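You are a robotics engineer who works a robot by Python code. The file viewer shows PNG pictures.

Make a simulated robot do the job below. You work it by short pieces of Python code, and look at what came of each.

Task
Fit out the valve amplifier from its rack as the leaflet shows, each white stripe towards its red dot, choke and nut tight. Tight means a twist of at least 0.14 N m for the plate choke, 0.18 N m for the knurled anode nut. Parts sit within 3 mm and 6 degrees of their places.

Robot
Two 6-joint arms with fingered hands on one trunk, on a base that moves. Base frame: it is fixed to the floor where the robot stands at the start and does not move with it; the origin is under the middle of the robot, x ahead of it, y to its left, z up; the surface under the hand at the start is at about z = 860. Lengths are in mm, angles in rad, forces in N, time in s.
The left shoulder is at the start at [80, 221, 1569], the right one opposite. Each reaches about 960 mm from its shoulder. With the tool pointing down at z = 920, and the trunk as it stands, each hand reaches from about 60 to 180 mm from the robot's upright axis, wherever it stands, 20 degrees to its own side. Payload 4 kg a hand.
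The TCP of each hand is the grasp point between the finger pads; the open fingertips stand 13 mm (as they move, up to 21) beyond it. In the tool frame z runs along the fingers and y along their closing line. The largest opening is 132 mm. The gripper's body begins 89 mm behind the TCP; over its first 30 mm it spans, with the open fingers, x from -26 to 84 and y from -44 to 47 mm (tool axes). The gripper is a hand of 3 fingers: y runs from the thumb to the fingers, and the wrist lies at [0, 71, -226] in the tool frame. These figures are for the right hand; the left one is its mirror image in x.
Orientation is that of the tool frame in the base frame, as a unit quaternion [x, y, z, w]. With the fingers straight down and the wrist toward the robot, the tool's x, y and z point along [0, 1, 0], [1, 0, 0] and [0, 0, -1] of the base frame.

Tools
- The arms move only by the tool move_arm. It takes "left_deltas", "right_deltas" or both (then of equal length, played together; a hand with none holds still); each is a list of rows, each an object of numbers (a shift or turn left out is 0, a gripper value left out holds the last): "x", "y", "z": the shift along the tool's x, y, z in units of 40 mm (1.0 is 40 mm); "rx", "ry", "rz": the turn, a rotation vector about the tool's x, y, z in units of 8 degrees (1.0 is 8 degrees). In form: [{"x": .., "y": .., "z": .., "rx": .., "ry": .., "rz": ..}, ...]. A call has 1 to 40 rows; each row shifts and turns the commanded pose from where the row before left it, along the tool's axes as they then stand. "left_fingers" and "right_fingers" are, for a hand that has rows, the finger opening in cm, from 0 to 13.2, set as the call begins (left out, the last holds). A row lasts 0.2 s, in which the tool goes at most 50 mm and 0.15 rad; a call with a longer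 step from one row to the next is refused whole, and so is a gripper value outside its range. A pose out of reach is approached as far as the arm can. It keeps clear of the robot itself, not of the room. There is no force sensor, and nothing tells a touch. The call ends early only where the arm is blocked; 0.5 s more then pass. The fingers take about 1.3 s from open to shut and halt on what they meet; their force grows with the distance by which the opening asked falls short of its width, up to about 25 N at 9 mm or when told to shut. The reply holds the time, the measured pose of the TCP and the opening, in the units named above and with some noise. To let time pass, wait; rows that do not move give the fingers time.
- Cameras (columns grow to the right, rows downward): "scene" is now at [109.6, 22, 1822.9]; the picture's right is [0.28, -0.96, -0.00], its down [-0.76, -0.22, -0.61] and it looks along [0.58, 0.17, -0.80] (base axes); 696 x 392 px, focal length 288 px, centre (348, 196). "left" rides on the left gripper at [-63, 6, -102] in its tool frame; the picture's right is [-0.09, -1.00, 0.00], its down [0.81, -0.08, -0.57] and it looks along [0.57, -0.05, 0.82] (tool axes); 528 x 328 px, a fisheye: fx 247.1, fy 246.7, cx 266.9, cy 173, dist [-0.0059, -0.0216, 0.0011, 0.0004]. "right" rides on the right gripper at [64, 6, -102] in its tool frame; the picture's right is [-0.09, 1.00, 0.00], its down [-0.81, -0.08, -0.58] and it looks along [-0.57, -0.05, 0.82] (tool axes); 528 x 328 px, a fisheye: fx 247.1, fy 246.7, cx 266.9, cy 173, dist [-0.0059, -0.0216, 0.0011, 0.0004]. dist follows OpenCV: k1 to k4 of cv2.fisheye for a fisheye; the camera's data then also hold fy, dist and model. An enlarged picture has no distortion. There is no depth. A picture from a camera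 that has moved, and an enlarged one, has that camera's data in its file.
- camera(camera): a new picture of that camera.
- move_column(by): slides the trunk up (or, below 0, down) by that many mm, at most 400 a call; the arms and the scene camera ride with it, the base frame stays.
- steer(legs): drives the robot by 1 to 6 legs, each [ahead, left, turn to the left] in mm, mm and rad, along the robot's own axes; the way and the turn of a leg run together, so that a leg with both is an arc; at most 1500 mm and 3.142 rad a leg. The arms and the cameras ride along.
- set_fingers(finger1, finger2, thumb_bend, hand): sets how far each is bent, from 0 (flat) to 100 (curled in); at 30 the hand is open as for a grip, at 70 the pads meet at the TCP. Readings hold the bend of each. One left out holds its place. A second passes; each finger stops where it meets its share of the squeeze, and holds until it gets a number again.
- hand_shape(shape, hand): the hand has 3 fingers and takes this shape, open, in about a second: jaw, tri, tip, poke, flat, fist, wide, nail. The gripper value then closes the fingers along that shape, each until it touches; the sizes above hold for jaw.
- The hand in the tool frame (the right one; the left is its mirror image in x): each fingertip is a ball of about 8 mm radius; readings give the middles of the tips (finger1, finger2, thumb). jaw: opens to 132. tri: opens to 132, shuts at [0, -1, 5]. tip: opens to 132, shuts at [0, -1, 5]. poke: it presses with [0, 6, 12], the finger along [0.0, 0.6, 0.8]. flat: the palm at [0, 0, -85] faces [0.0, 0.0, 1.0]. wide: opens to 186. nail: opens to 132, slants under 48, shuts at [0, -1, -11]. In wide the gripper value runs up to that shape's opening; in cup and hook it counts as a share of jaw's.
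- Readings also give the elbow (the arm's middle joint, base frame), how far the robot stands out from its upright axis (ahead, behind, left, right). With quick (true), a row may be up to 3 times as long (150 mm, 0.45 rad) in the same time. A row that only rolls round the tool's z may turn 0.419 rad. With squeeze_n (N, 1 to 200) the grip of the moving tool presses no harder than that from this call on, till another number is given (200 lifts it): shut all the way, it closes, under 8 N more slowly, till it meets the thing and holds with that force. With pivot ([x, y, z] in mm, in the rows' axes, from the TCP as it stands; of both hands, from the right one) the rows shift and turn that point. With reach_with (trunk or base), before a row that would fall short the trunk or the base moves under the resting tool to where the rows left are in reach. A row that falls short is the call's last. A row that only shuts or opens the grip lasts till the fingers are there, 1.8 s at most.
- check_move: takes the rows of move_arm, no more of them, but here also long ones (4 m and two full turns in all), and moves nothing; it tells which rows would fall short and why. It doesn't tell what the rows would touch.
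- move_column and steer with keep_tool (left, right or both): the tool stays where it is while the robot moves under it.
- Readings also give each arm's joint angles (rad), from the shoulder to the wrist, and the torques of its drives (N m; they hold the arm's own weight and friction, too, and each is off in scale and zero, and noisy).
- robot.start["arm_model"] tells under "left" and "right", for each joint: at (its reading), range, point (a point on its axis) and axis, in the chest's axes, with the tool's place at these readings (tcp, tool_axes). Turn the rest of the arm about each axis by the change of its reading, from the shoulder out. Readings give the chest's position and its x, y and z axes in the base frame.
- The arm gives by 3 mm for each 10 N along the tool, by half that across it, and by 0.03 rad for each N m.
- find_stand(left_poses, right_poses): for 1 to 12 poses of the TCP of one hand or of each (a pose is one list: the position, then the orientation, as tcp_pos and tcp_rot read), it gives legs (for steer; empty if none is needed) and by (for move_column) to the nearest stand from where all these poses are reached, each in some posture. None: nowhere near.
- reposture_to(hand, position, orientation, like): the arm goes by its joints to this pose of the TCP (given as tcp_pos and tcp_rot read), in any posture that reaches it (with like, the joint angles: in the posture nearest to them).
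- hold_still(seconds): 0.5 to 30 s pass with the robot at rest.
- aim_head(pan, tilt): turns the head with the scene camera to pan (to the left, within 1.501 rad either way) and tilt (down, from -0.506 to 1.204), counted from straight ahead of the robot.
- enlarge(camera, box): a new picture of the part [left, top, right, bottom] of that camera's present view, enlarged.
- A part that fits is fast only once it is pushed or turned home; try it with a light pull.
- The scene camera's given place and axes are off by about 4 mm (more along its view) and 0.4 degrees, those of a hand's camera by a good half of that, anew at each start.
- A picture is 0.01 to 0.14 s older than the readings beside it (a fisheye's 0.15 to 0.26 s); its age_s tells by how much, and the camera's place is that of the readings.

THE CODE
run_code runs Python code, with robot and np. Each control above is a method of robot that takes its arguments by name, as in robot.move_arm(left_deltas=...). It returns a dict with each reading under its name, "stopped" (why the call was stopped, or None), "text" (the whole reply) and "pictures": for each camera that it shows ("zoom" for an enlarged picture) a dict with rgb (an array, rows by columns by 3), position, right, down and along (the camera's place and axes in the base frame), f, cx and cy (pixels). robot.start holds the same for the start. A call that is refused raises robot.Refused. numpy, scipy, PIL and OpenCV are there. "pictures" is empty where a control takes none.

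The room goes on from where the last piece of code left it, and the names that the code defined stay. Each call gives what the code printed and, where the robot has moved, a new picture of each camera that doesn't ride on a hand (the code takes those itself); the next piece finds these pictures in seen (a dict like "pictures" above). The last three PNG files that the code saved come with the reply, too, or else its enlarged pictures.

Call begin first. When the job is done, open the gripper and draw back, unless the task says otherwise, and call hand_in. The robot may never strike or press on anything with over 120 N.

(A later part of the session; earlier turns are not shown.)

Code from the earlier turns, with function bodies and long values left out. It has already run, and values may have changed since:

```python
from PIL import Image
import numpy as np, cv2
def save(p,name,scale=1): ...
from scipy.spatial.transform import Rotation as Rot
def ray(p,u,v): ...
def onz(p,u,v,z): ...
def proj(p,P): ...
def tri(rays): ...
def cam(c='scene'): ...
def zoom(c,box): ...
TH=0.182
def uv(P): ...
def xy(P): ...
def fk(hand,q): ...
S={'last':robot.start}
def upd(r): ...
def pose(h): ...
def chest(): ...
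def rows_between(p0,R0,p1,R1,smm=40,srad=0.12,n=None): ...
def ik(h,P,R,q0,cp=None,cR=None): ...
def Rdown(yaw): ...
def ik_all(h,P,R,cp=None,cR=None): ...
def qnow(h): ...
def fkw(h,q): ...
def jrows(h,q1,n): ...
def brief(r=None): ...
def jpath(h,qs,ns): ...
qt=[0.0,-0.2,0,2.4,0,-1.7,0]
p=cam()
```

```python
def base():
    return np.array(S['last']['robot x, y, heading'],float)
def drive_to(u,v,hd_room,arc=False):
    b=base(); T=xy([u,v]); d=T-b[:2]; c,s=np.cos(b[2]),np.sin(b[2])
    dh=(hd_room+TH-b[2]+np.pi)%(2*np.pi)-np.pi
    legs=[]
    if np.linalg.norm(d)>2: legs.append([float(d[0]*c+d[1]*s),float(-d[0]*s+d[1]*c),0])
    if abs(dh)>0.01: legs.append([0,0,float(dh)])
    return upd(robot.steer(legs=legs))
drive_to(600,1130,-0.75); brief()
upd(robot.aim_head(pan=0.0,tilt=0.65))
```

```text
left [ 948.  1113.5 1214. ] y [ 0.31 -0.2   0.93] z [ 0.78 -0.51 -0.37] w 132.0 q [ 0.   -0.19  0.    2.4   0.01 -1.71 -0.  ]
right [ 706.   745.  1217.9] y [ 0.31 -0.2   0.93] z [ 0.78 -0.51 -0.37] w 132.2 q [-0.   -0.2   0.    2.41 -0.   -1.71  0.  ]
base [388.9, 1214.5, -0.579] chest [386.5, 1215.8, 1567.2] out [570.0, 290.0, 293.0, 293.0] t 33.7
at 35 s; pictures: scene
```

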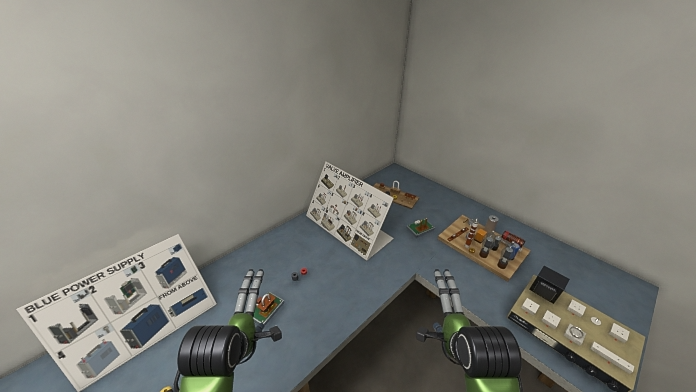

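```python
CAMT={'left':dict(pos=np.array([-63,6,-102.]),right=np.array([-0.09,-1.0,0]),down=np.array([0.81,-0.08,-0.57]),along=np.array([0.57,-0.05,0.82])),
      'right':dict(pos=np.array([64,6,-102.]),right=np.array([-0.09,1.0,0]),down=np.array([-0.81,-0.08,-0.58]),along=np.array([-0.57,-0.05,0.82]))}
for h in CAMT:
    p=cam(h); P,R=pose(h)
    CAMT[h]=dict(pos=R.T@(p['position']-P),right=R.T@p['right'],down=R.T@p['down'],along=R.T@p['along']); print(CAMT[h])
def campose(h,C,T,roll):
    a=np.array(T,float)-C; a/=np.linalg.norm(a)
    r=np.cross(a,[0,0,1.]); r/=np.linalg.norm(r); d=np.cross(a,r)
    r,d=r*np.cos(roll)+d*np.sin(roll),-r*np.sin(roll)+d*np.cos(roll)
    c=CAMT[h]; R=np.c_[r,d,a]@np.c_[c['right'],c['down'],c['along']].T
    R=Rot.from_matrix(R).as_matrix()
    return C-R@c['pos'],R
drive_to(650,980,-0.75); brief()
C=xy([1400,720,1200]); T=xy([1440,350,1020])
for roll in np.radians(range(-180,180,30)):
    P,R=campose('left',C,T,roll); print(round(np.degrees(roll)),uv(P),[(o[0],round(o[1],2)) for o in ik_all('left',P,R)])
```

```text
{'pos': array([ -62.73,    8.12, -102.85]), 'right': array([-0.09, -1.  ,  0.  ]), 'down': array([ 0.81, -0.08, -0.57]), 'along': array([ 0.57, -0.05,  0.82])}
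{'pos': array([  63.94,    3.96, -102.94]), 'right': array([-0.09,  1.  , -0.  ]), 'down': array([-0.82, -0.08, -0.57]), 'along': array([-0.57, -0.05,  0.82])}
left [1023.6  988.7 1214.8] y [ 0.31 -0.2   0.93] z [ 0.78 -0.5  -0.37] w 132.0 q [ 0.   -0.19  0.    2.4   0.01 -1.71 -0.  ]
right [ 785.1  616.5 1215.9] y [ 0.31 -0.2   0.93] z [ 0.78 -0.5  -0.37] w 132.2 q [-0.   -0.2   0.    2.41 -0.   -1.71  0.  ]
base [455.3, 1084.8, -0.565] chest [460.1, 1082.8, 1567.0] out [572.0, 290.0, 293.0, 293.0] t 37.8
-180 [1413.57  615.57 1140.93] [(array([ 0.09,  0.67,  0.  ,  1.12, -0.18, -0.92, -2.24]), np.float64(0.77))]
-150 [1417.02  615.02 1142.83] [(array([ 0.05,  0.5 ,  0.  ,  1.28, -0.26, -0.53, -2.5 ]), np.float64(0.5))]
-120 [1419.02  613.69 1146.  ] [(array([ 0.07,  0.39,  0.  ,  1.27,  0.94, -0.08,  2.25]), np.float64(0.75)), (array([ 0.07,  0.39,  0.  ,  1.27, -2.2 ,  0.08, -0.89]), np.float64(0.66))]
-90 [1419.06  611.96 1149.58] [(array([ 0.14,  0.39,  0.  ,  1.1 ,  2.31, -0.58,  0.52]), np.float64(0.55)), (array([ 0.14,  0.39,  0.  ,  1.1 , -0.83,  0.58, -2.62]), np.float64(0.38))]
-60 [1417.11  610.27 1152.61] [(array([ 0.23,  0.55,  0.  ,  0.7 ,  2.21, -1.16,  0.13]), np.float64(0.65))]
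-30 [1413.7   609.09 1154.27] []
0 [1409.75  608.73 1154.14] []
30 [1406.3   609.29 1152.23] []
60 [1404.29  610.61 1149.07] []
90 [1404.26  612.35 1145.49] []
120 [1406.21  614.03 1142.46] []
150 [1409.62  615.21 1140.79] [(array([ 0.15,  0.9 ,  0.  ,  0.75, -0.  , -1.15, -2.02]), np.float64(0.71))]
at 38 s; pictures: scene
```

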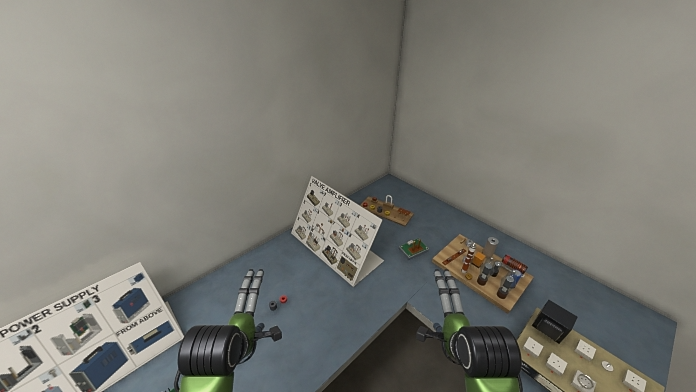

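```python
P,R=campose('left',C,T,np.pi); qL=ik_all('left',P,R)[0][0]
rl,zl=jpath('left',[qL],[26]); print(np.array([uv(z) for z in zl[::3]]))
c=robot.check_move(left_deltas=rl)['text']; print(c)
if zl[:,2].min()>1080 and 'every row' in c:
    upd(robot.move_arm(left_deltas=rl)); brief()
    p=cam('left'); save(p,'a.png',2)
```

```text
[[1190.69  774.32 1212.  ]
 [1216.96  732.49 1202.08]
 [1241.22  695.99 1191.54]
 [1264.59  665.57 1180.37]
 [1288.25  641.77 1168.94]
 [1313.26  624.88 1158.06]
 [1340.51  614.87 1148.86]
 [1370.55  611.34 1142.7 ]
 [1403.57  613.56 1141.03]]
every row is in reach
left fingertips at the last pose, as now bent (base frame): [[1212.0, 853.0, 1126.0], [1216.0, 832.0, 1138.0], [1359.0, 874.0, 1141.0]]
left [1284.6  860.6 1139.3] y [-0.98 -0.21 -0.05] z [ 0.15 -0.46 -0.88] w 132.0 q [ 0.09  0.67  0.    1.13 -0.18 -0.93 -2.24]
right [ 785.   617.  1215.9] y [ 0.31 -0.2   0.93] z [ 0.78 -0.5  -0.37] w 132.2 q [-0.   -0.2   0.    2.41 -0.   -1.71  0.  ]
base [455.3, 1084.8, -0.565] chest [462.4, 1082.8, 1567.8] out [889.0, 290.0, 350.0, 292.0] t 43.4
at 43 s; pictures: scene, a.png
```

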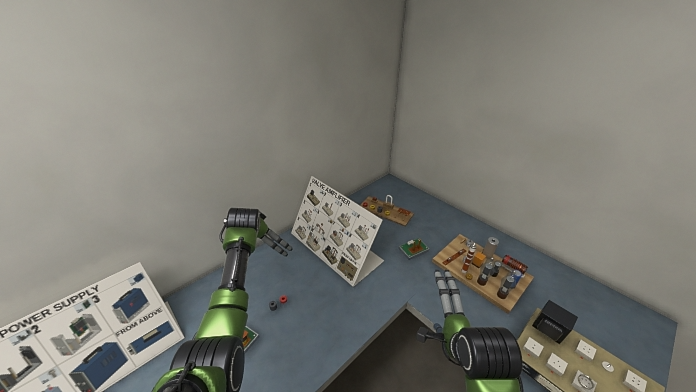

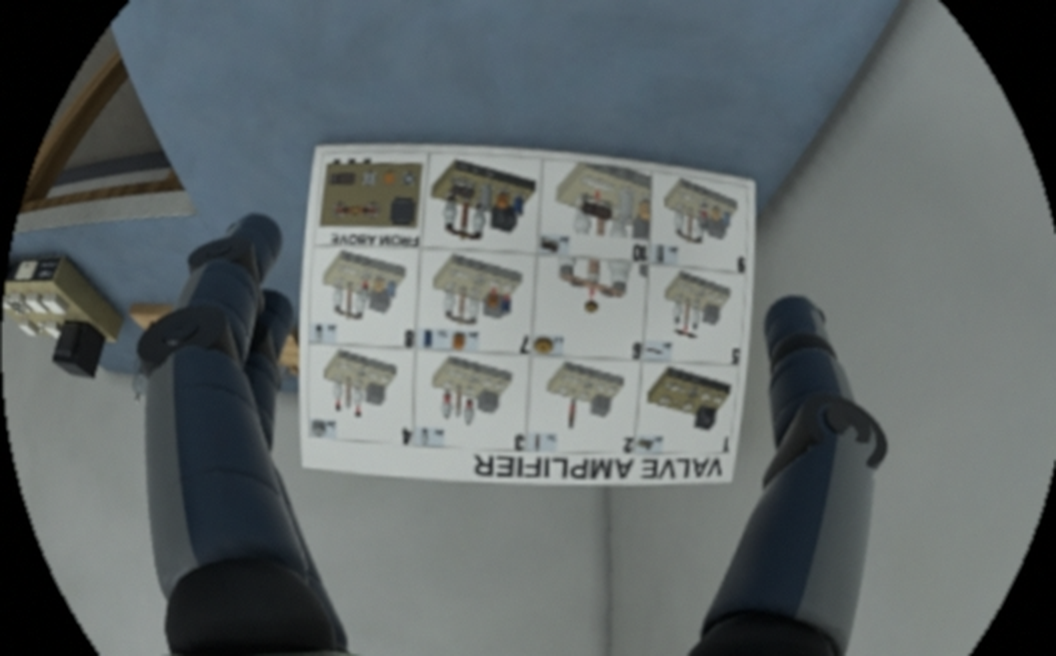

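```python
def rot180(p,name,s=2):
    im=Image.fromarray(np.asarray(p['rgb']).astype(np.uint8)).rotate(180); im=im.resize((im.width*s,im.height*s),Image.LANCZOS); im.save(name)
p=zoom('left',[145,65,385,250]); rot180(p,'a.png',3); print({k:v for k,v in p.items() if k!='rgb'},p['rgb'].shape)
p=zoom('left',[260,120,380,235]); rot180(p,'b.png',2)
p=zoom('left',[150,120,270,235]); rot180(p,'c.png',2)
```

```text
{'position': array([1254.6,  961.1, 1198.6]), 'right': array([0.96, 0.29, 0.01]), 'down': array([ 0.12, -0.42,  0.9 ]), 'along': array([ 0.26, -0.86, -0.44]), 'f': 459.6, 'cx': 268.9, 'cy': 301.6, 'age_s': 0.224} (528, 528, 3)
at 43 s; pictures: a.png, b.png, c.png
```

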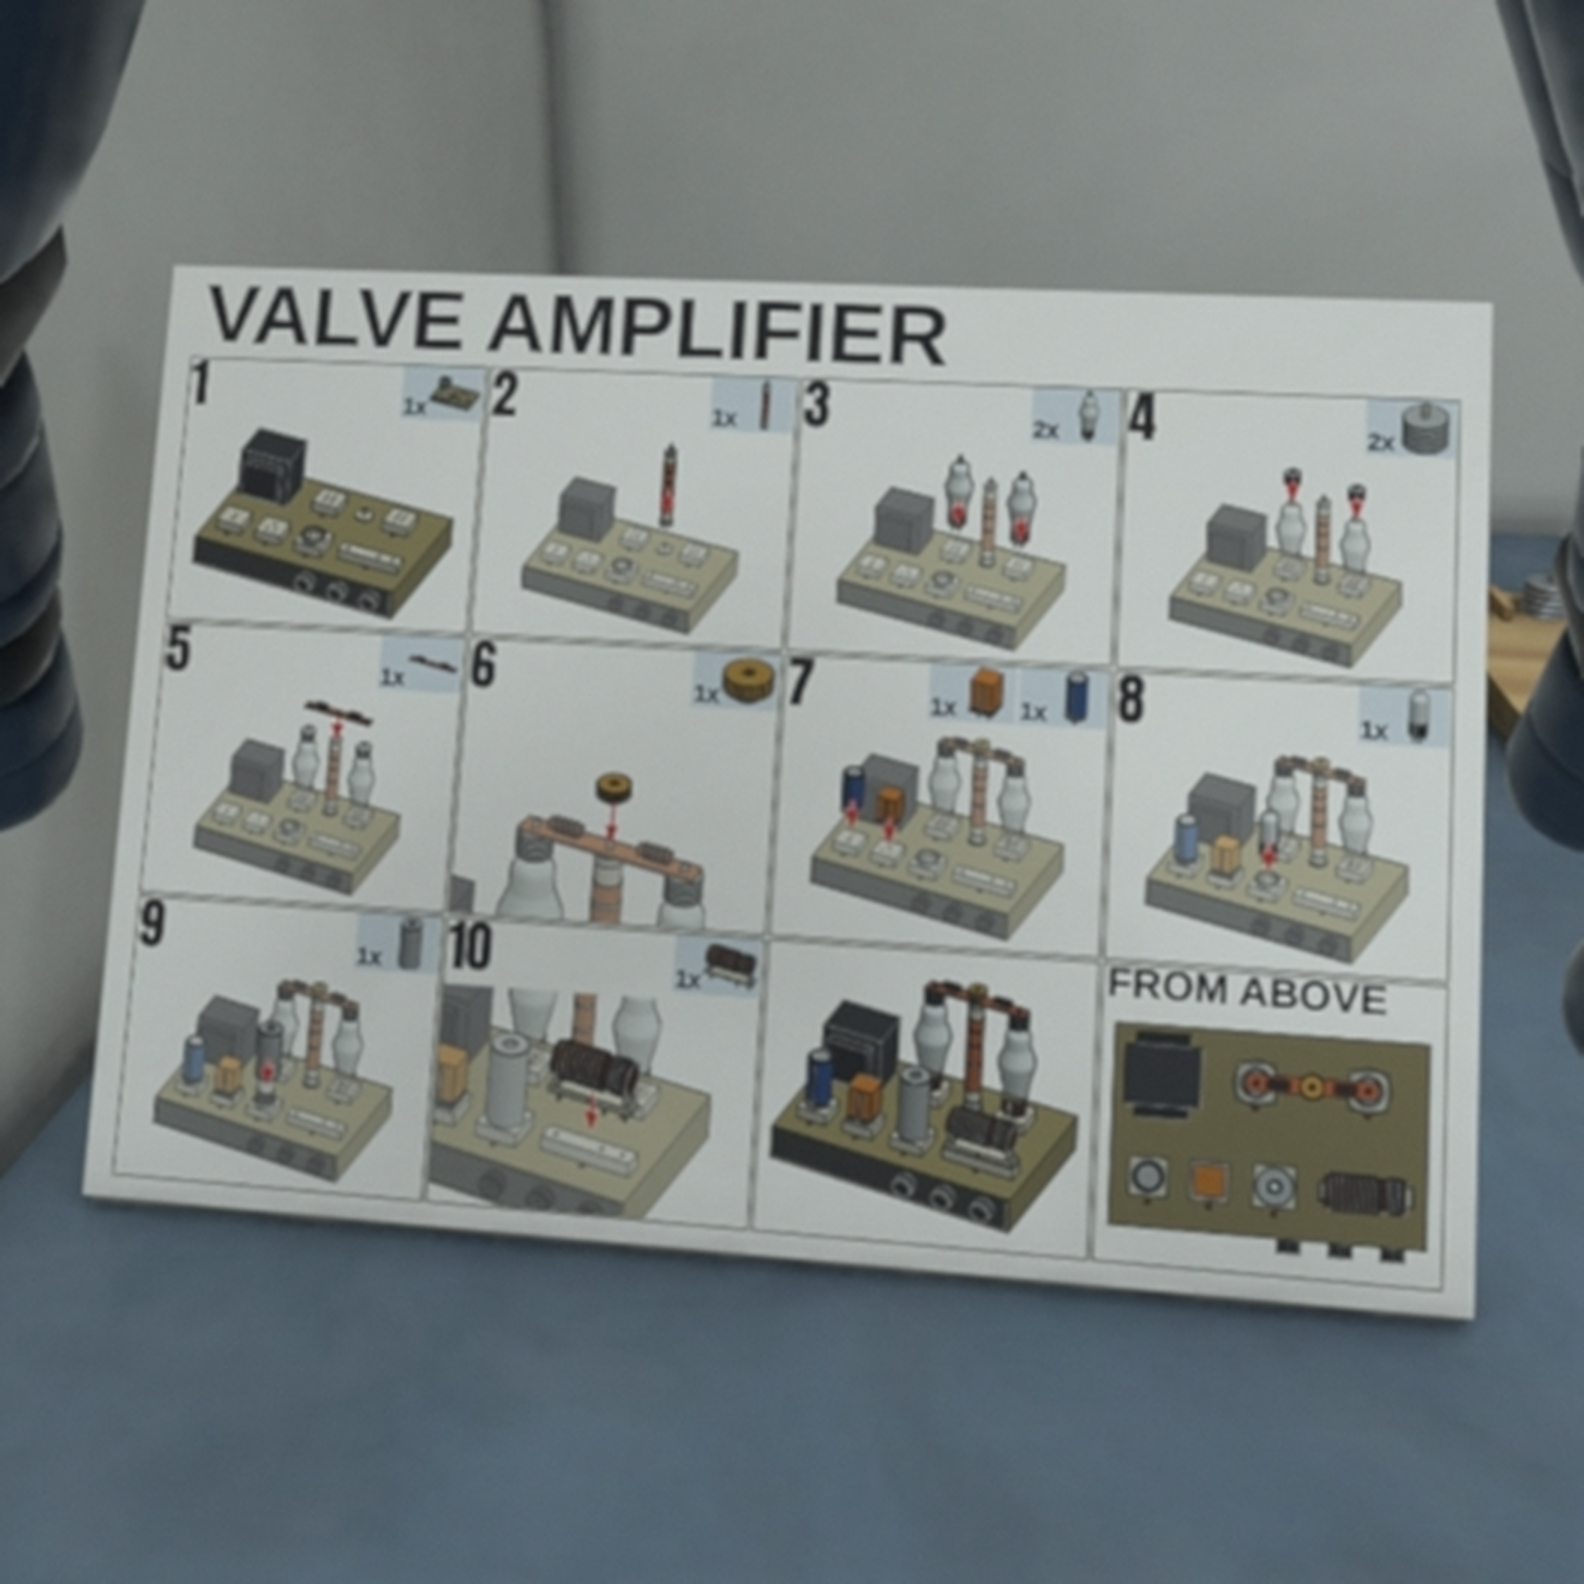

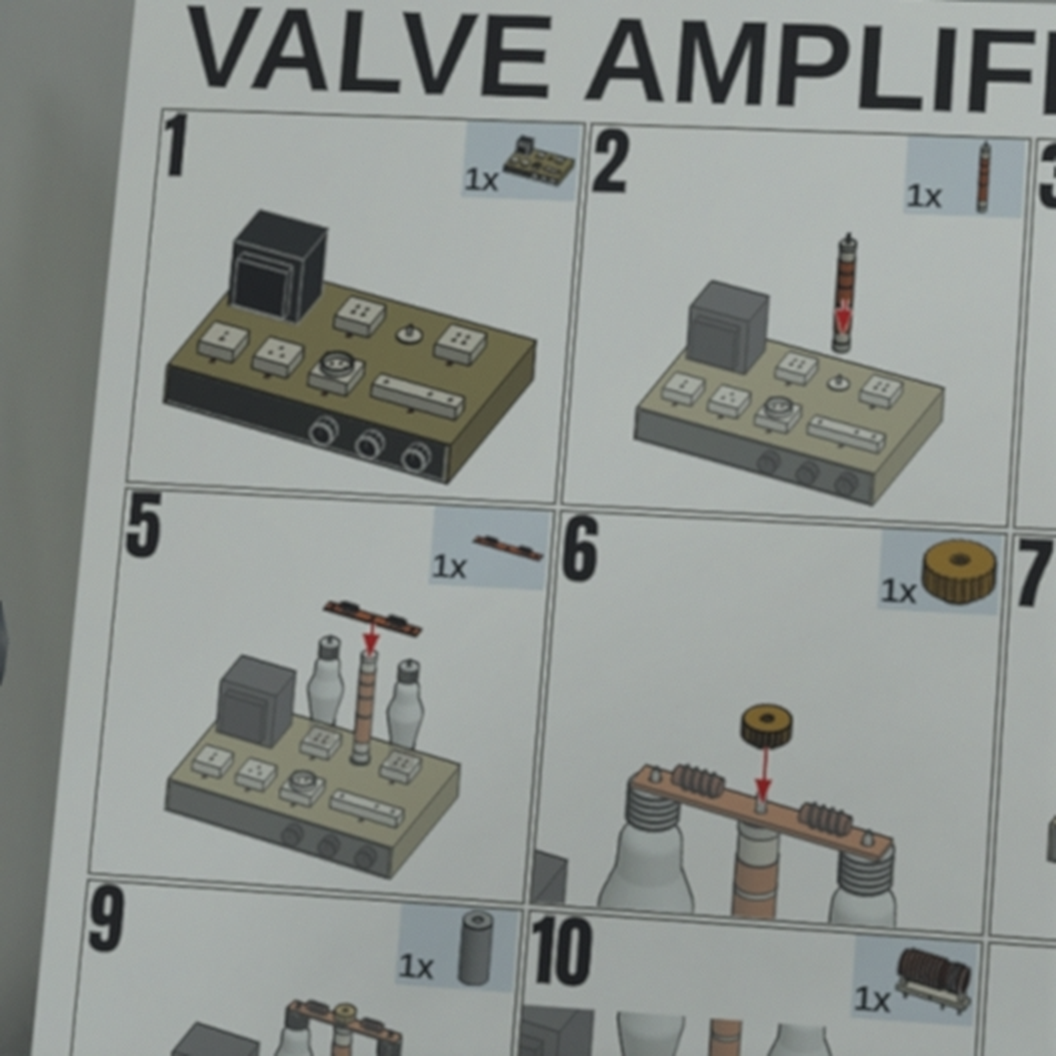

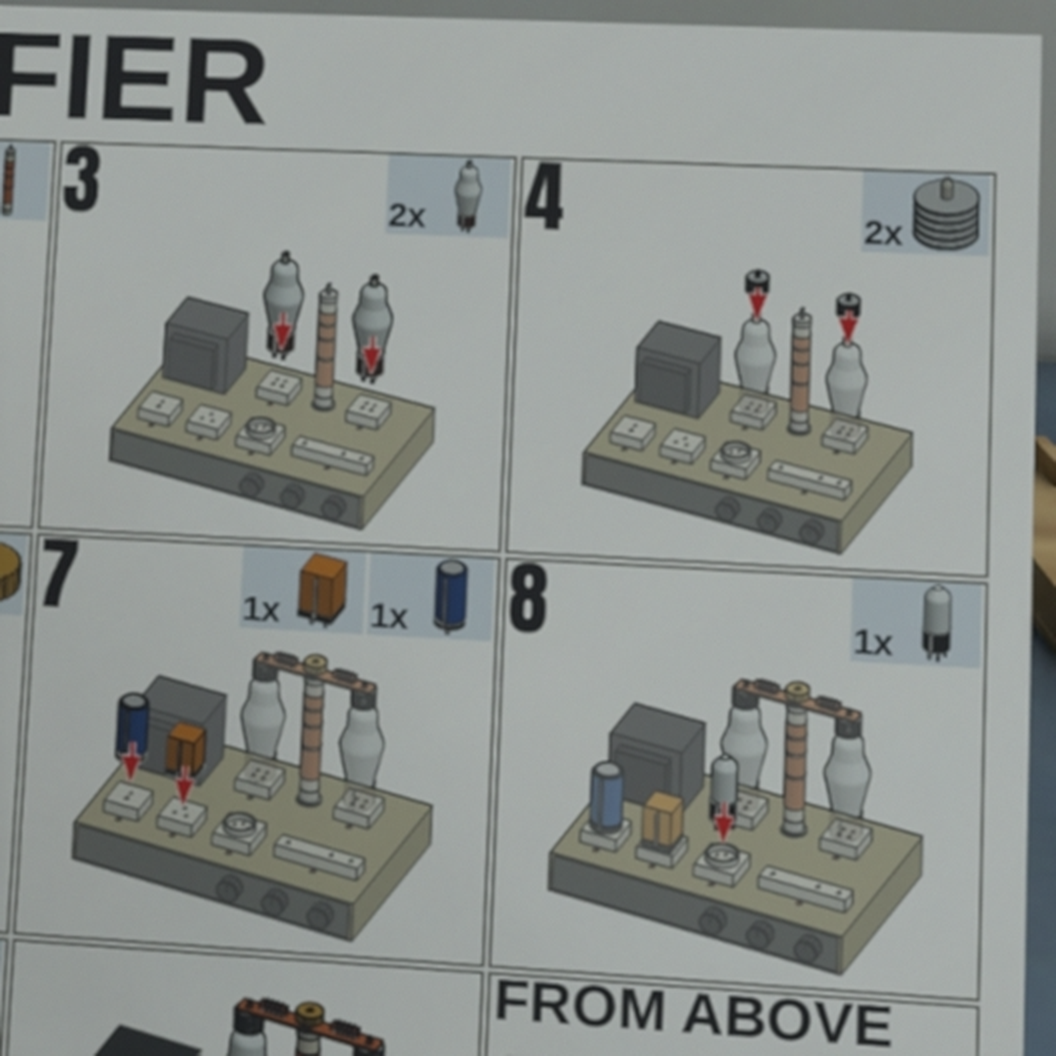

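```python
p=zoom('left',[265,72,375,138]); rot180(p,'a.png',2)
p=zoom('left',[208,72,275,132]); rot180(p,'b.png',2)
p=zoom('left',[153,70,218,128]); rot180(p,'c.png',2)
```

```text
at 43 s; pictures: a.png, b.png, c.png
```

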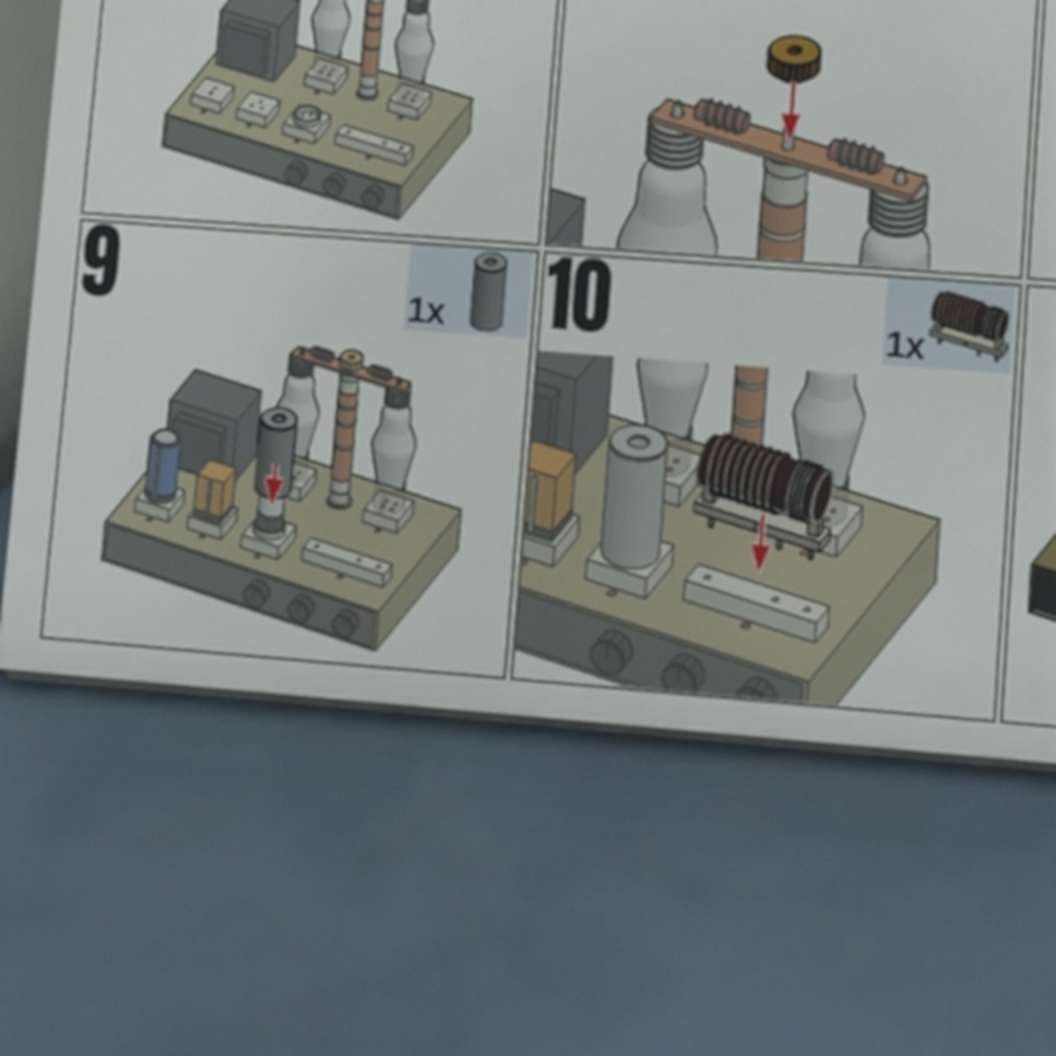

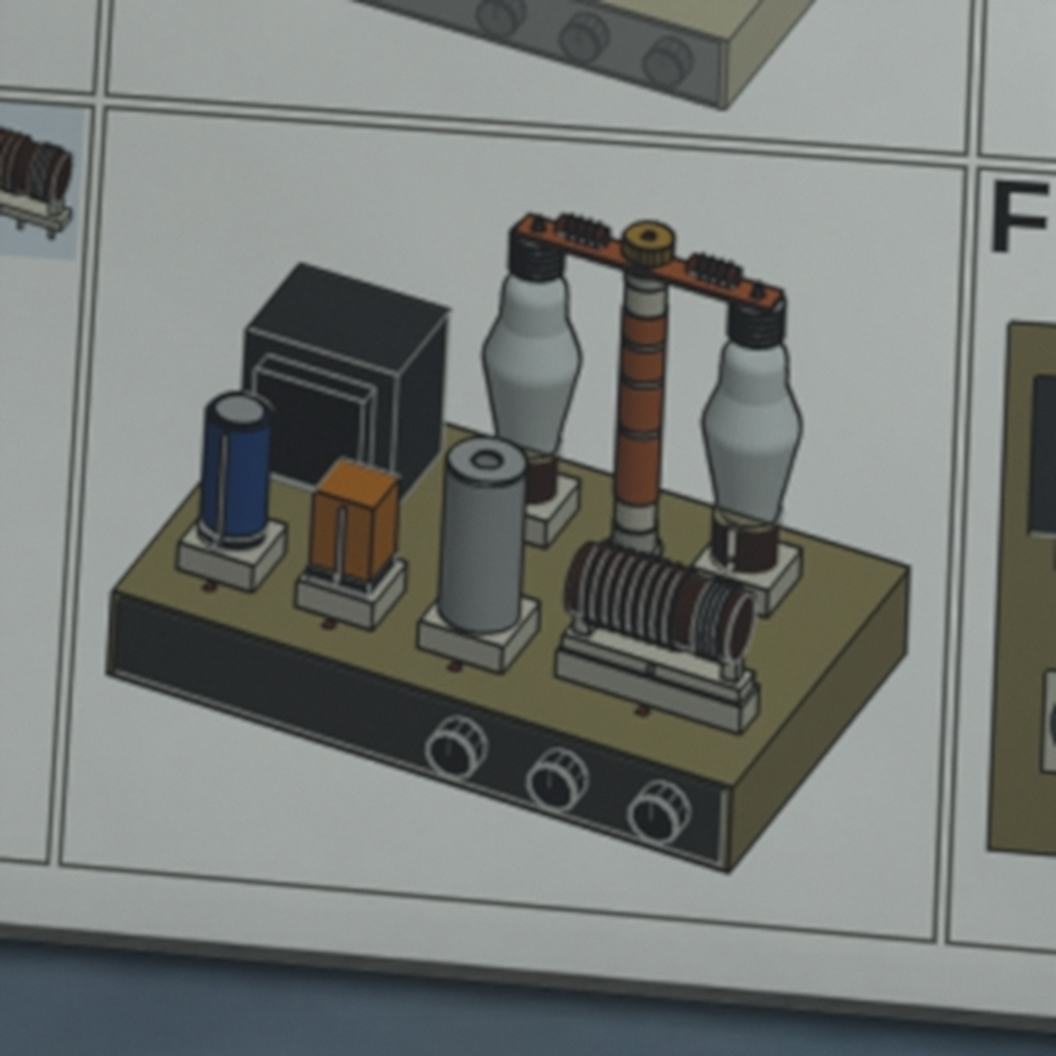

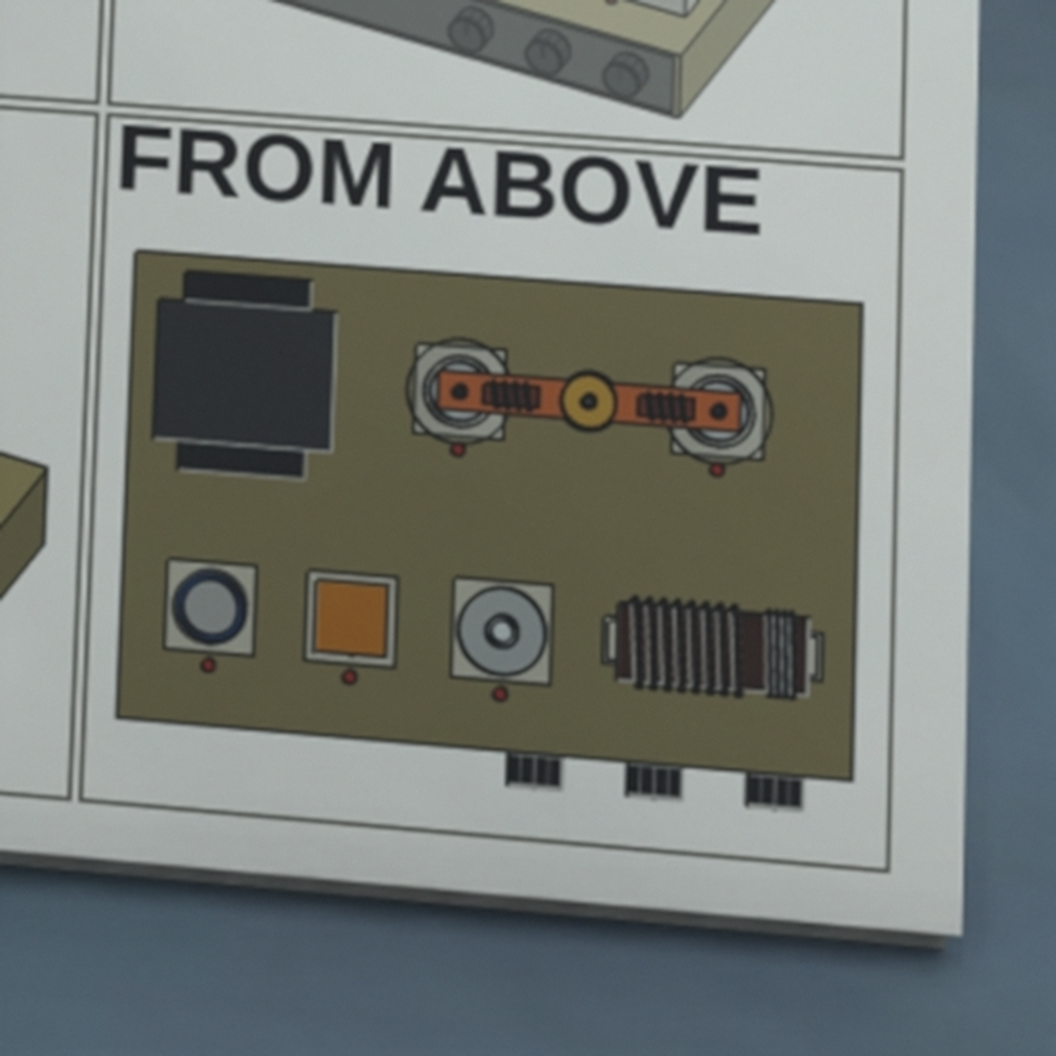

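```python
rl,zl=jpath('left',[qt],[26]); upd(robot.move_arm(left_deltas=rl))
drive_to(620,800,-np.pi/2); brief()
upd(robot.aim_head(pan=0.15,tilt=0.95))
```

```text
left [ 788.6  423.8 1213.2] y [ 0.07 -0.35  0.93] z [ 0.19 -0.91 -0.36] w 132.0 q [ 0.   -0.2   0.    2.39  0.   -1.68 -0.  ]
right [ 354.6  340.4 1216.4] y [ 0.07 -0.36  0.93] z [ 0.18 -0.91 -0.37] w 132.2 q [-0.   -0.2   0.    2.41 -0.   -1.71  0.  ]
base [470.1, 895.5, -1.375] chest [468.0, 896.0, 1567.2] out [570.0, 290.0, 292.0, 293.0] t 52.9
at 54 s; pictures: scene
```

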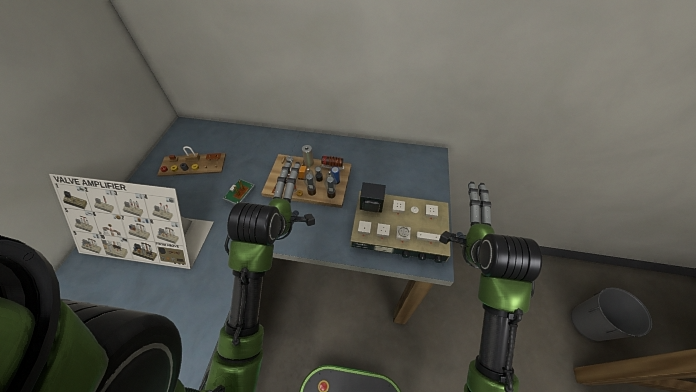

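```python
drive_to(630,640,-np.pi/2); brief()
upd(robot.aim_head(pan=0.1,tilt=1.05))
ps=cam()
def box_around(p,P,w,h=None):
    c=proj(p,P); h=h or w*p['rgb'].shape[0]/p['rgb'].shape[1]
    return [max(0,c[0]-w/2),max(0,c[1]-h/2),min(p['rgb'].shape[1],c[0]+w/2),min(p['rgb'].shape[0],c[1]+h/2)]
z1=zoom('scene',box_around(ps,xy([545,140,920]),160,100)); save(z1,'a.png',2)
z2=zoom('scene',box_around(ps,xy([940,-40,920]),130,80)); save(z2,'b.png',2)
```

```text
left [ 815.2  267.1 1214. ] y [ 0.07 -0.35  0.93] z [ 0.17 -0.92 -0.36] w 132.0 q [ 0.01 -0.2   0.    2.4   0.   -1.68 -0.  ]
right [ 381.   190.9 1217. ] y [ 0.07 -0.36  0.93] z [ 0.17 -0.92 -0.37] w 132.2 q [-0.   -0.2   0.    2.41 -0.   -1.71  0.  ]
base [505.8, 745.7, -1.386] chest [502.9, 745.1, 1567.8] out [568.0, 290.0, 293.0, 293.0] t 56.5
at 58 s; pictures: scene, a.png, b.png
```

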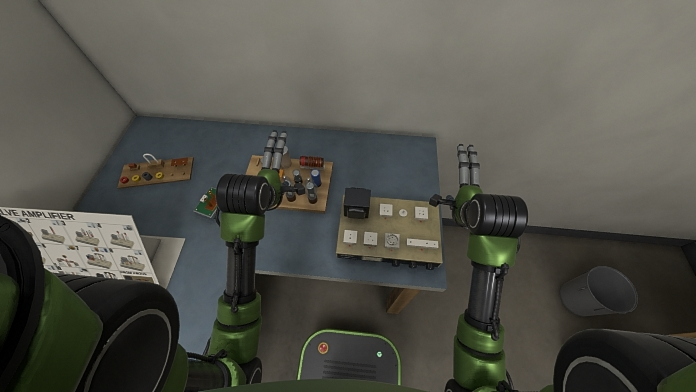

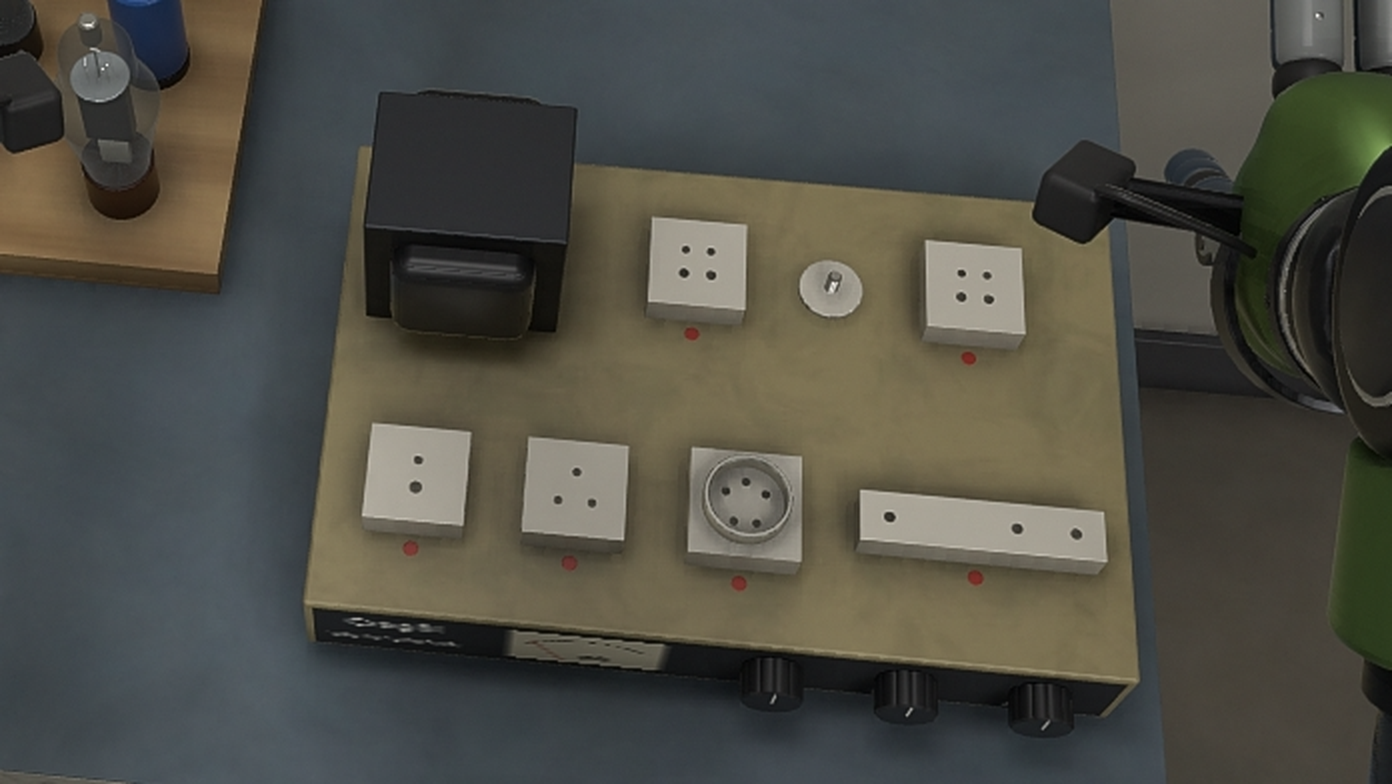

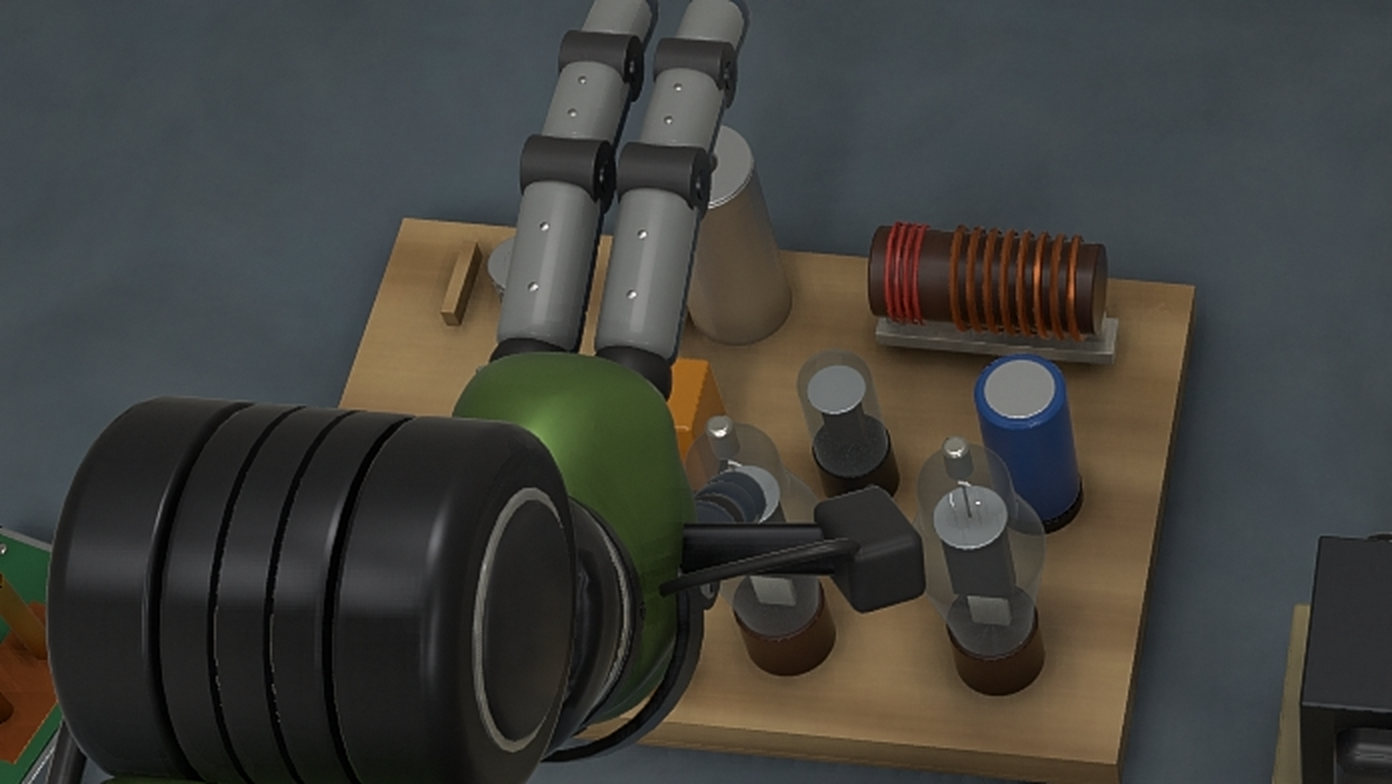

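```python
def RD(psi_deg): return Rdown(np.radians(psi_deg)+TH)
def psi_of(R): return np.degrees(np.arctan2(R[1,1],R[0,1])-TH)
def send(h,rows,**kw):
    r=None
    for i in range(0,len(rows),40):
        r=upd(robot.move_arm(**{h+'_deltas':rows[i:i+40]},**kw))
        if r.get('stopped'): break
    return r
def chk(h,rows):
    for i in range(0,1):
        t=robot.check_move(**{h+'_deltas':rows[:40]})['text']
        if 'every row' not in t: raise RuntimeError(t)
def track(h,p0,R0,p1,R1,q0=None,n=12):
    q=qnow(h) if q0 is None else q0; rv=Rot.from_matrix(R0.T@R1).as_rotvec(); mm=9
    for i in range(1,n+1):
        o=ik_all(h,p0+(p1-p0)*i/n,R0@Rot.from_rotvec(rv*i/n).as_matrix())
        if not o: return None,-1
        b=min(o,key=lambda a:np.abs(a[0]-q).max())
        if np.abs(b[0]-q).max()>1.0: return None,-1
        q=b[0]; mm=min(mm,b[1])
    return q,mm
def move(h,P,R=None,smm=40,srad=0.12,check=True,**kw):
    p0,R0=pose(h); R=R0 if R is None else R
    rows=rows_between(p0,R0,np.array(P,float),R,smm,srad)
    if check: chk(h,rows)
    return send(h,rows,**kw)
HANDPTS=np.array([[0,0,13],[0,84,13],[0,-84,13],[0,0,-89]])
def lowest(h,q,extra=0):
    p,R=fkw(h,q); s=-1 if h=='left' else 1
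    pts=np.r_[HANDPTS,[[s*84,0,-95],[0,0,extra]]]
    W=p+pts@R.T
    return W[:,2].min(),min(uv(w)[1] for w in W)
def jplan(h,qs,extra=0):
    q0=qnow(h); ns=[]; lows=[]
    for q1 in qs:
        q1=np.array(q1,float); fine=[fkw(h,q0+(q1-q0)*t) for t in np.linspace(0,1,21)]
        dp=max(np.linalg.norm(a[0]-b[0]) for a,b in zip(fine,fine[1:]))*20
        dr=max(Rot.from_matrix(a[1].T@b[1]).magnitude() for a,b in zip(fine,fine[1:]))*20
        ns.append(int(np.ceil(max(dp/40,dr/0.12,np.abs(q1-q0).max()/0.14,1))))
        lows+=[lowest(h,q0+(q1-q0)*t,extra) for t in np.linspace(0,1,21)]; q0=q1
    rows,zs=jpath(h,qs,ns); lows=np.array(lows)
    return rows,lows[:,0].min(),lows[:,1].min()
def pickq(h,P,R,cfg='n'):
    o=[a for a in ik_all(h,P,R) if (a[0][5]<0)==(cfg=='n')]
    if not o: raise RuntimeError('no ik')
    return o[0][0]
def jmove(h,P,R,cfg='n',via=(),zmin=1075,extra=0,dry=False,**kw):
    q=pickq(h,P,R,cfg); rows,lo,vm=jplan(h,list(via)+[q],extra)
    if dry or lo<zmin or vm<-290:
        print('plan',q,'rows',len(rows),'low',round(lo),'vmin',round(vm))
        if not dry: raise RuntimeError('too low')
        return
    chk(h,rows); r=send(h,rows,**kw)
    if not r.get('stopped'): r=move(h,P,R)
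    return r
def show(h):
    p,R=pose(h); print(h,'uv',uv(p),'psi %.2f'%psi_of(R),'z',np.round(uv(R[:,2])*57.3,2)[:2],'w',S['last'][h+'_grip_width'],'q',qnow(h))
upd(robot.move_column(by=18)); brief()
for (u,v,z) in [(940,-40,1130),(940,-40,1050),(940,-40,950),(545,100,1130),(545,100,1050),(545,100,950)]:
  for h in ('left','right'):
    s=''
    for psi in range(-90,270,10):
        o=[a for a in ik_all(h,xy([u,v,z]),RD(psi)) if a[1]>0.03]
        s+= '.' if not o else ('B' if len(o)>1 else ('n' if o[0][0][5]<0 else 'p'))
        if psi%90==80: s+='|'
    print(h[0],u,v,z,s)
```

```text
left [ 816.7  264.3 1229.7] y [ 0.07 -0.35  0.93] z [ 0.17 -0.92 -0.36] w 132.0 q [ 0.   -0.2   0.    2.4   0.   -1.69 -0.  ]
right [ 380.6  188.9 1234.7] y [ 0.07 -0.36  0.93] z [ 0.17 -0.92 -0.37] w 132.2 q [-0.   -0.2   0.    2.41 -0.   -1.72  0.  ]
base [505.8, 745.8, -1.386] chest [502.7, 744.7, 1583.1] out [570.0, 290.0, 293.0, 293.0] t 58.5
l 940 -40 1130 ........B|BBBBBBBBn|..nnBBBBB|BBBB.....|
r 940 -40 1130 .........|.........|.........|.........|
l 940 -40 1050 .......BB|BBBBBBBBn|n.nnBBBBB|BBBB.....|
r 940 -40 1050 .........|.........|.........|.........|
l 940 -40 950 .........|...BBBBBB|n.nBBBBB.|.........|
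r 940 -40 950 .........|.........|.........|.........|
l 545 100 1130 .....BBBB|BBBBn..nn|BBBBBBB..|.........|
r 545 100 1130 .........|..BBBBBBB|n..nnBBBB|BB.......|
l 545 100 1050 ...BBBBBB|BBBBn..nB|BBBBBBBBB|.........|
r 545 100 1050 .........|.BBBBBBBB|n..nBBBBB|BBBB.....|
l 545 100 950 ...BBBBBB|BBBBnn.nB|BBBBBBBBB|.........|
r 545 100 950 ......BBB|BBBBBBBBB|n..nBBBBB|BBBBBBB..|
at 58 s; pictures: scene
```

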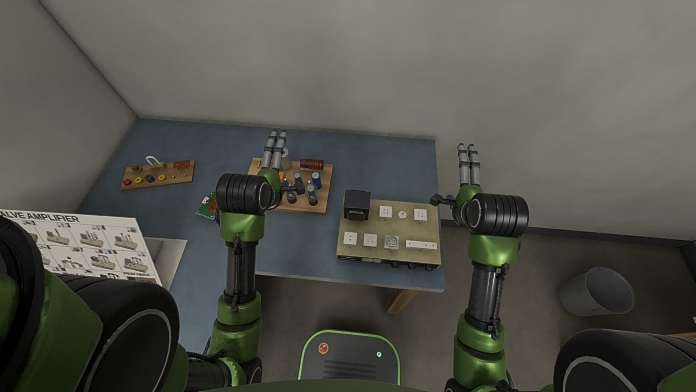

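```python
jmove('left',xy([950,-130,1130]),RD(10),dry=True)
jmove('left',xy([950,-130,1130]),RD(10)); show('left')
VIEWS={}
def snap(name,h,P=None,w=None):
    p=cam(h)
    if P is not None:
        c=proj(p,P); p=zoom(h,[max(0,c[0]-w/2),max(0,c[1]-w/2*(0.56 if h=='scene' else 1)),min(p['rgb'].shape[1],c[0]+w/2),min(p['rgb'].shape[0],c[1]+w/2*(0.56 if h=='scene' else 1))])
    p=dict(p); p['cam']=h
    if h!='scene': p['tcp']=pose(h)
    p['base']=base(); VIEWS[name]=p; return p
p=snap('r1','left'); save(p,'a.png',2)
p=snap('r1z','left',xy([940,-40,920]),250); save(p,'b.png',2)
```

```text
Traceback (most recent call last):
  File "code21", line 2, in <module>
    jmove('left',xy([950,-130,1130]),RD(10),dry=True)
    ~~~~~^^^^^^^^^^^^^^^^^^^^^^^^^^^^^^^^^^^^^^^^^^^^
  File "code20", line 50, in jmove
    q=pickq(h,P,R,cfg); rows,lo,vm=jplan(h,list(via)+[q],extra)
  File "code20", line 47, in pickq
    if not o: raise RuntimeError('no ik')
              ^^^^^^^^^^^^^^^^^^^^^^^^^^^
RuntimeError: no ik
at 58 s; pictures: none, as the robot has not moved
```

```python
VIEWS={}
def snap(name,h,P=None,w=None):
    p=cam(h)
    if P is not None:
        c=proj(p,P); k=(0.56 if h=='scene' else 1)
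        p=zoom(h,[max(0,c[0]-w/2),max(0,c[1]-w/2*k),min(p['rgb'].shape[1],c[0]+w/2),min(p['rgb'].shape[0],c[1]+w/2*k)])
    p=dict(p); p['cam']=h
    if h!='scene': p['tcp']=pose(h)
    p['base']=base(); VIEWS[name]=p; return p
drive_to(660,550,-np.pi/2); brief(); print(uv(base()[:2]))
jmove('left',xy([950,-130,1130]),RD(10),dry=True)
jmove('left',xy([950,-130,1130]),RD(10)); show('left')
p=snap('r1','left'); save(p,'a.png',2)
p=snap('r1z','left',xy([940,-40,920]),250); save(p,'b.png',2)
```

```text
left [ 859.1  183.8 1233.1] y [ 0.07 -0.35  0.93] z [ 0.17 -0.92 -0.36] w 132.0 q [ 0.   -0.2   0.    2.4   0.   -1.69 -0.  ]
right [ 424.3  105.9 1235. ] y [ 0.06 -0.36  0.93] z [ 0.17 -0.92 -0.37] w 132.2 q [-0.   -0.2   0.    2.41 -0.   -1.72  0.  ]
base [545.0, 663.8, -1.39] chest [544.8, 661.8, 1583.8] out [567.0, 290.0, 292.0, 293.0] t 60.5
[656.14 554.19]
plan [ 0.23  0.7   0.    1.07  0.72 -1.76  1.66] rows 18 low 1075 vmin -213
left uv [ 949.51 -130.21 1130.  ] psi 10.09 z [-0.16 -0.16] w 132.0 q [ 0.24  0.67  0.    1.15  0.72 -1.79  1.68]
at 66 s; pictures: scene, a.png, b.png
```

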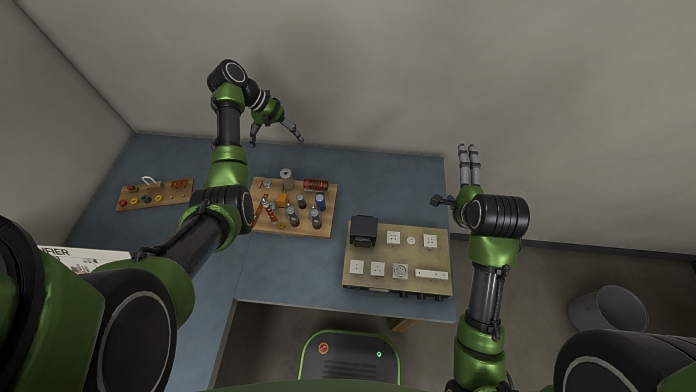

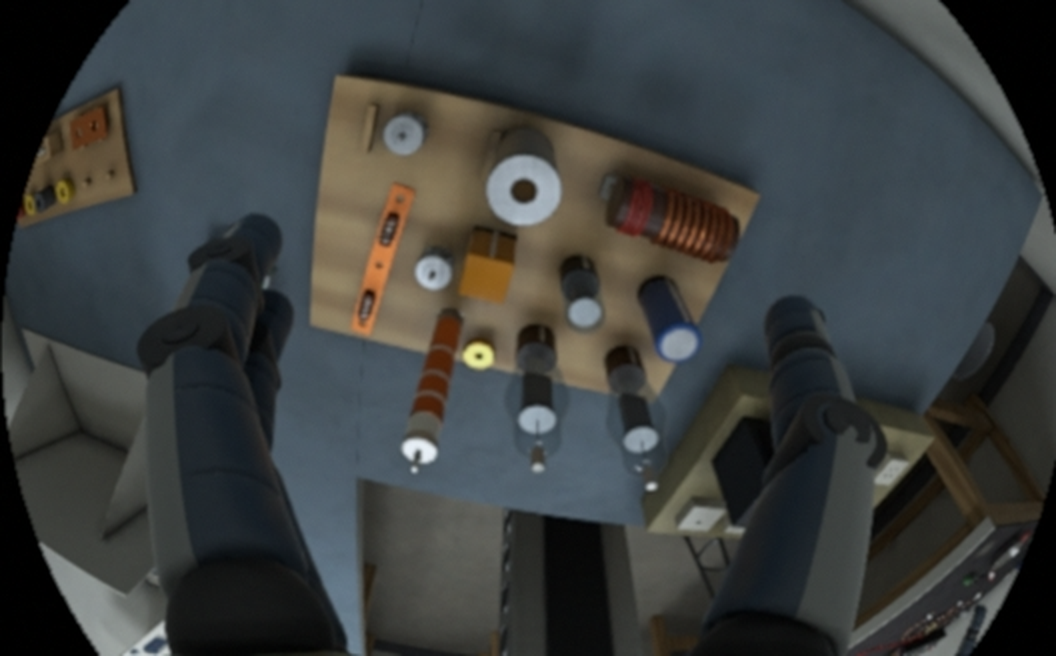

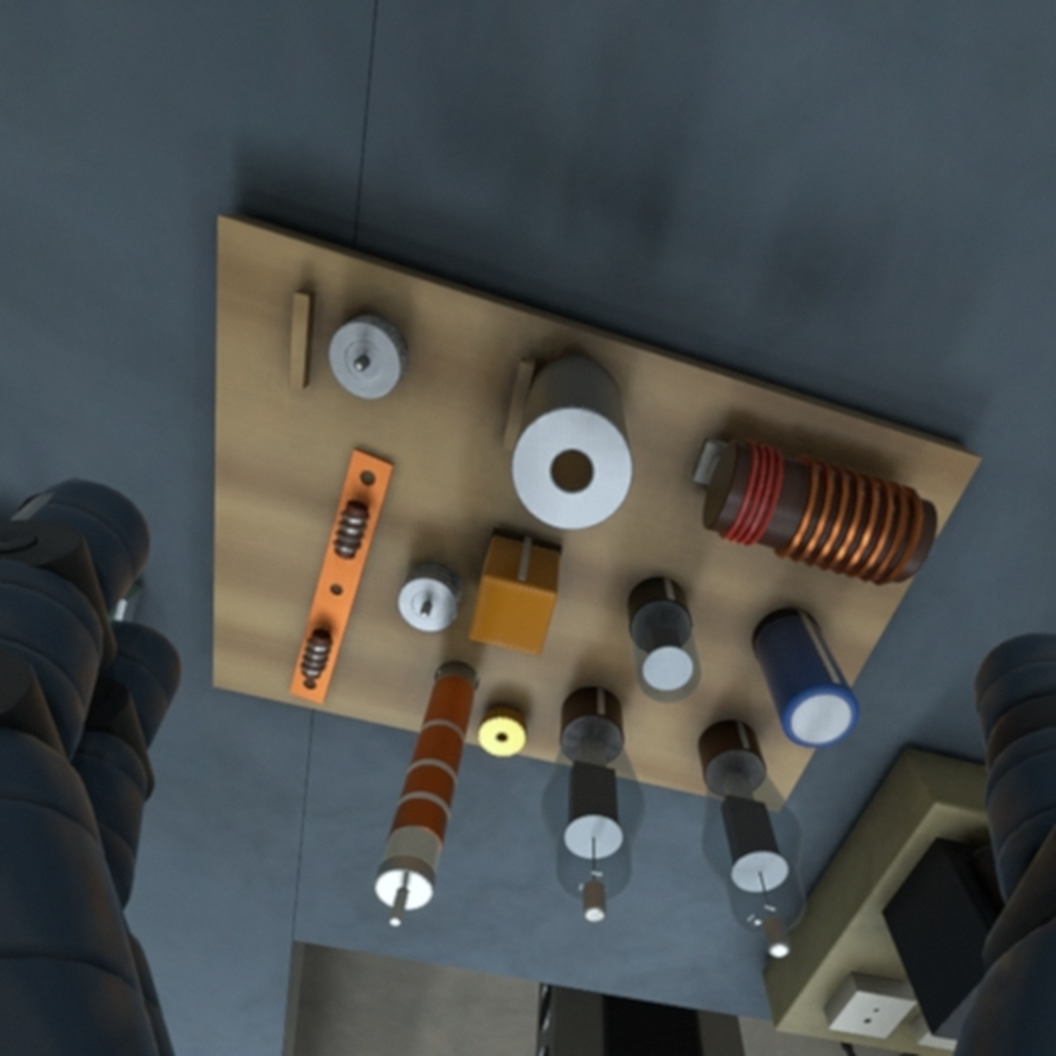

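```python
upd(robot.aim_head(pan=0.35,tilt=1.05))
p=snap('s1','scene',xy([950,-10,950]),125); save(p,'a.png',2)
p=snap('s1c','scene',xy([545,140,920]),150); save(p,'b.png',2)
```

```text
at 67 s; pictures: scene, a.png, b.png
```

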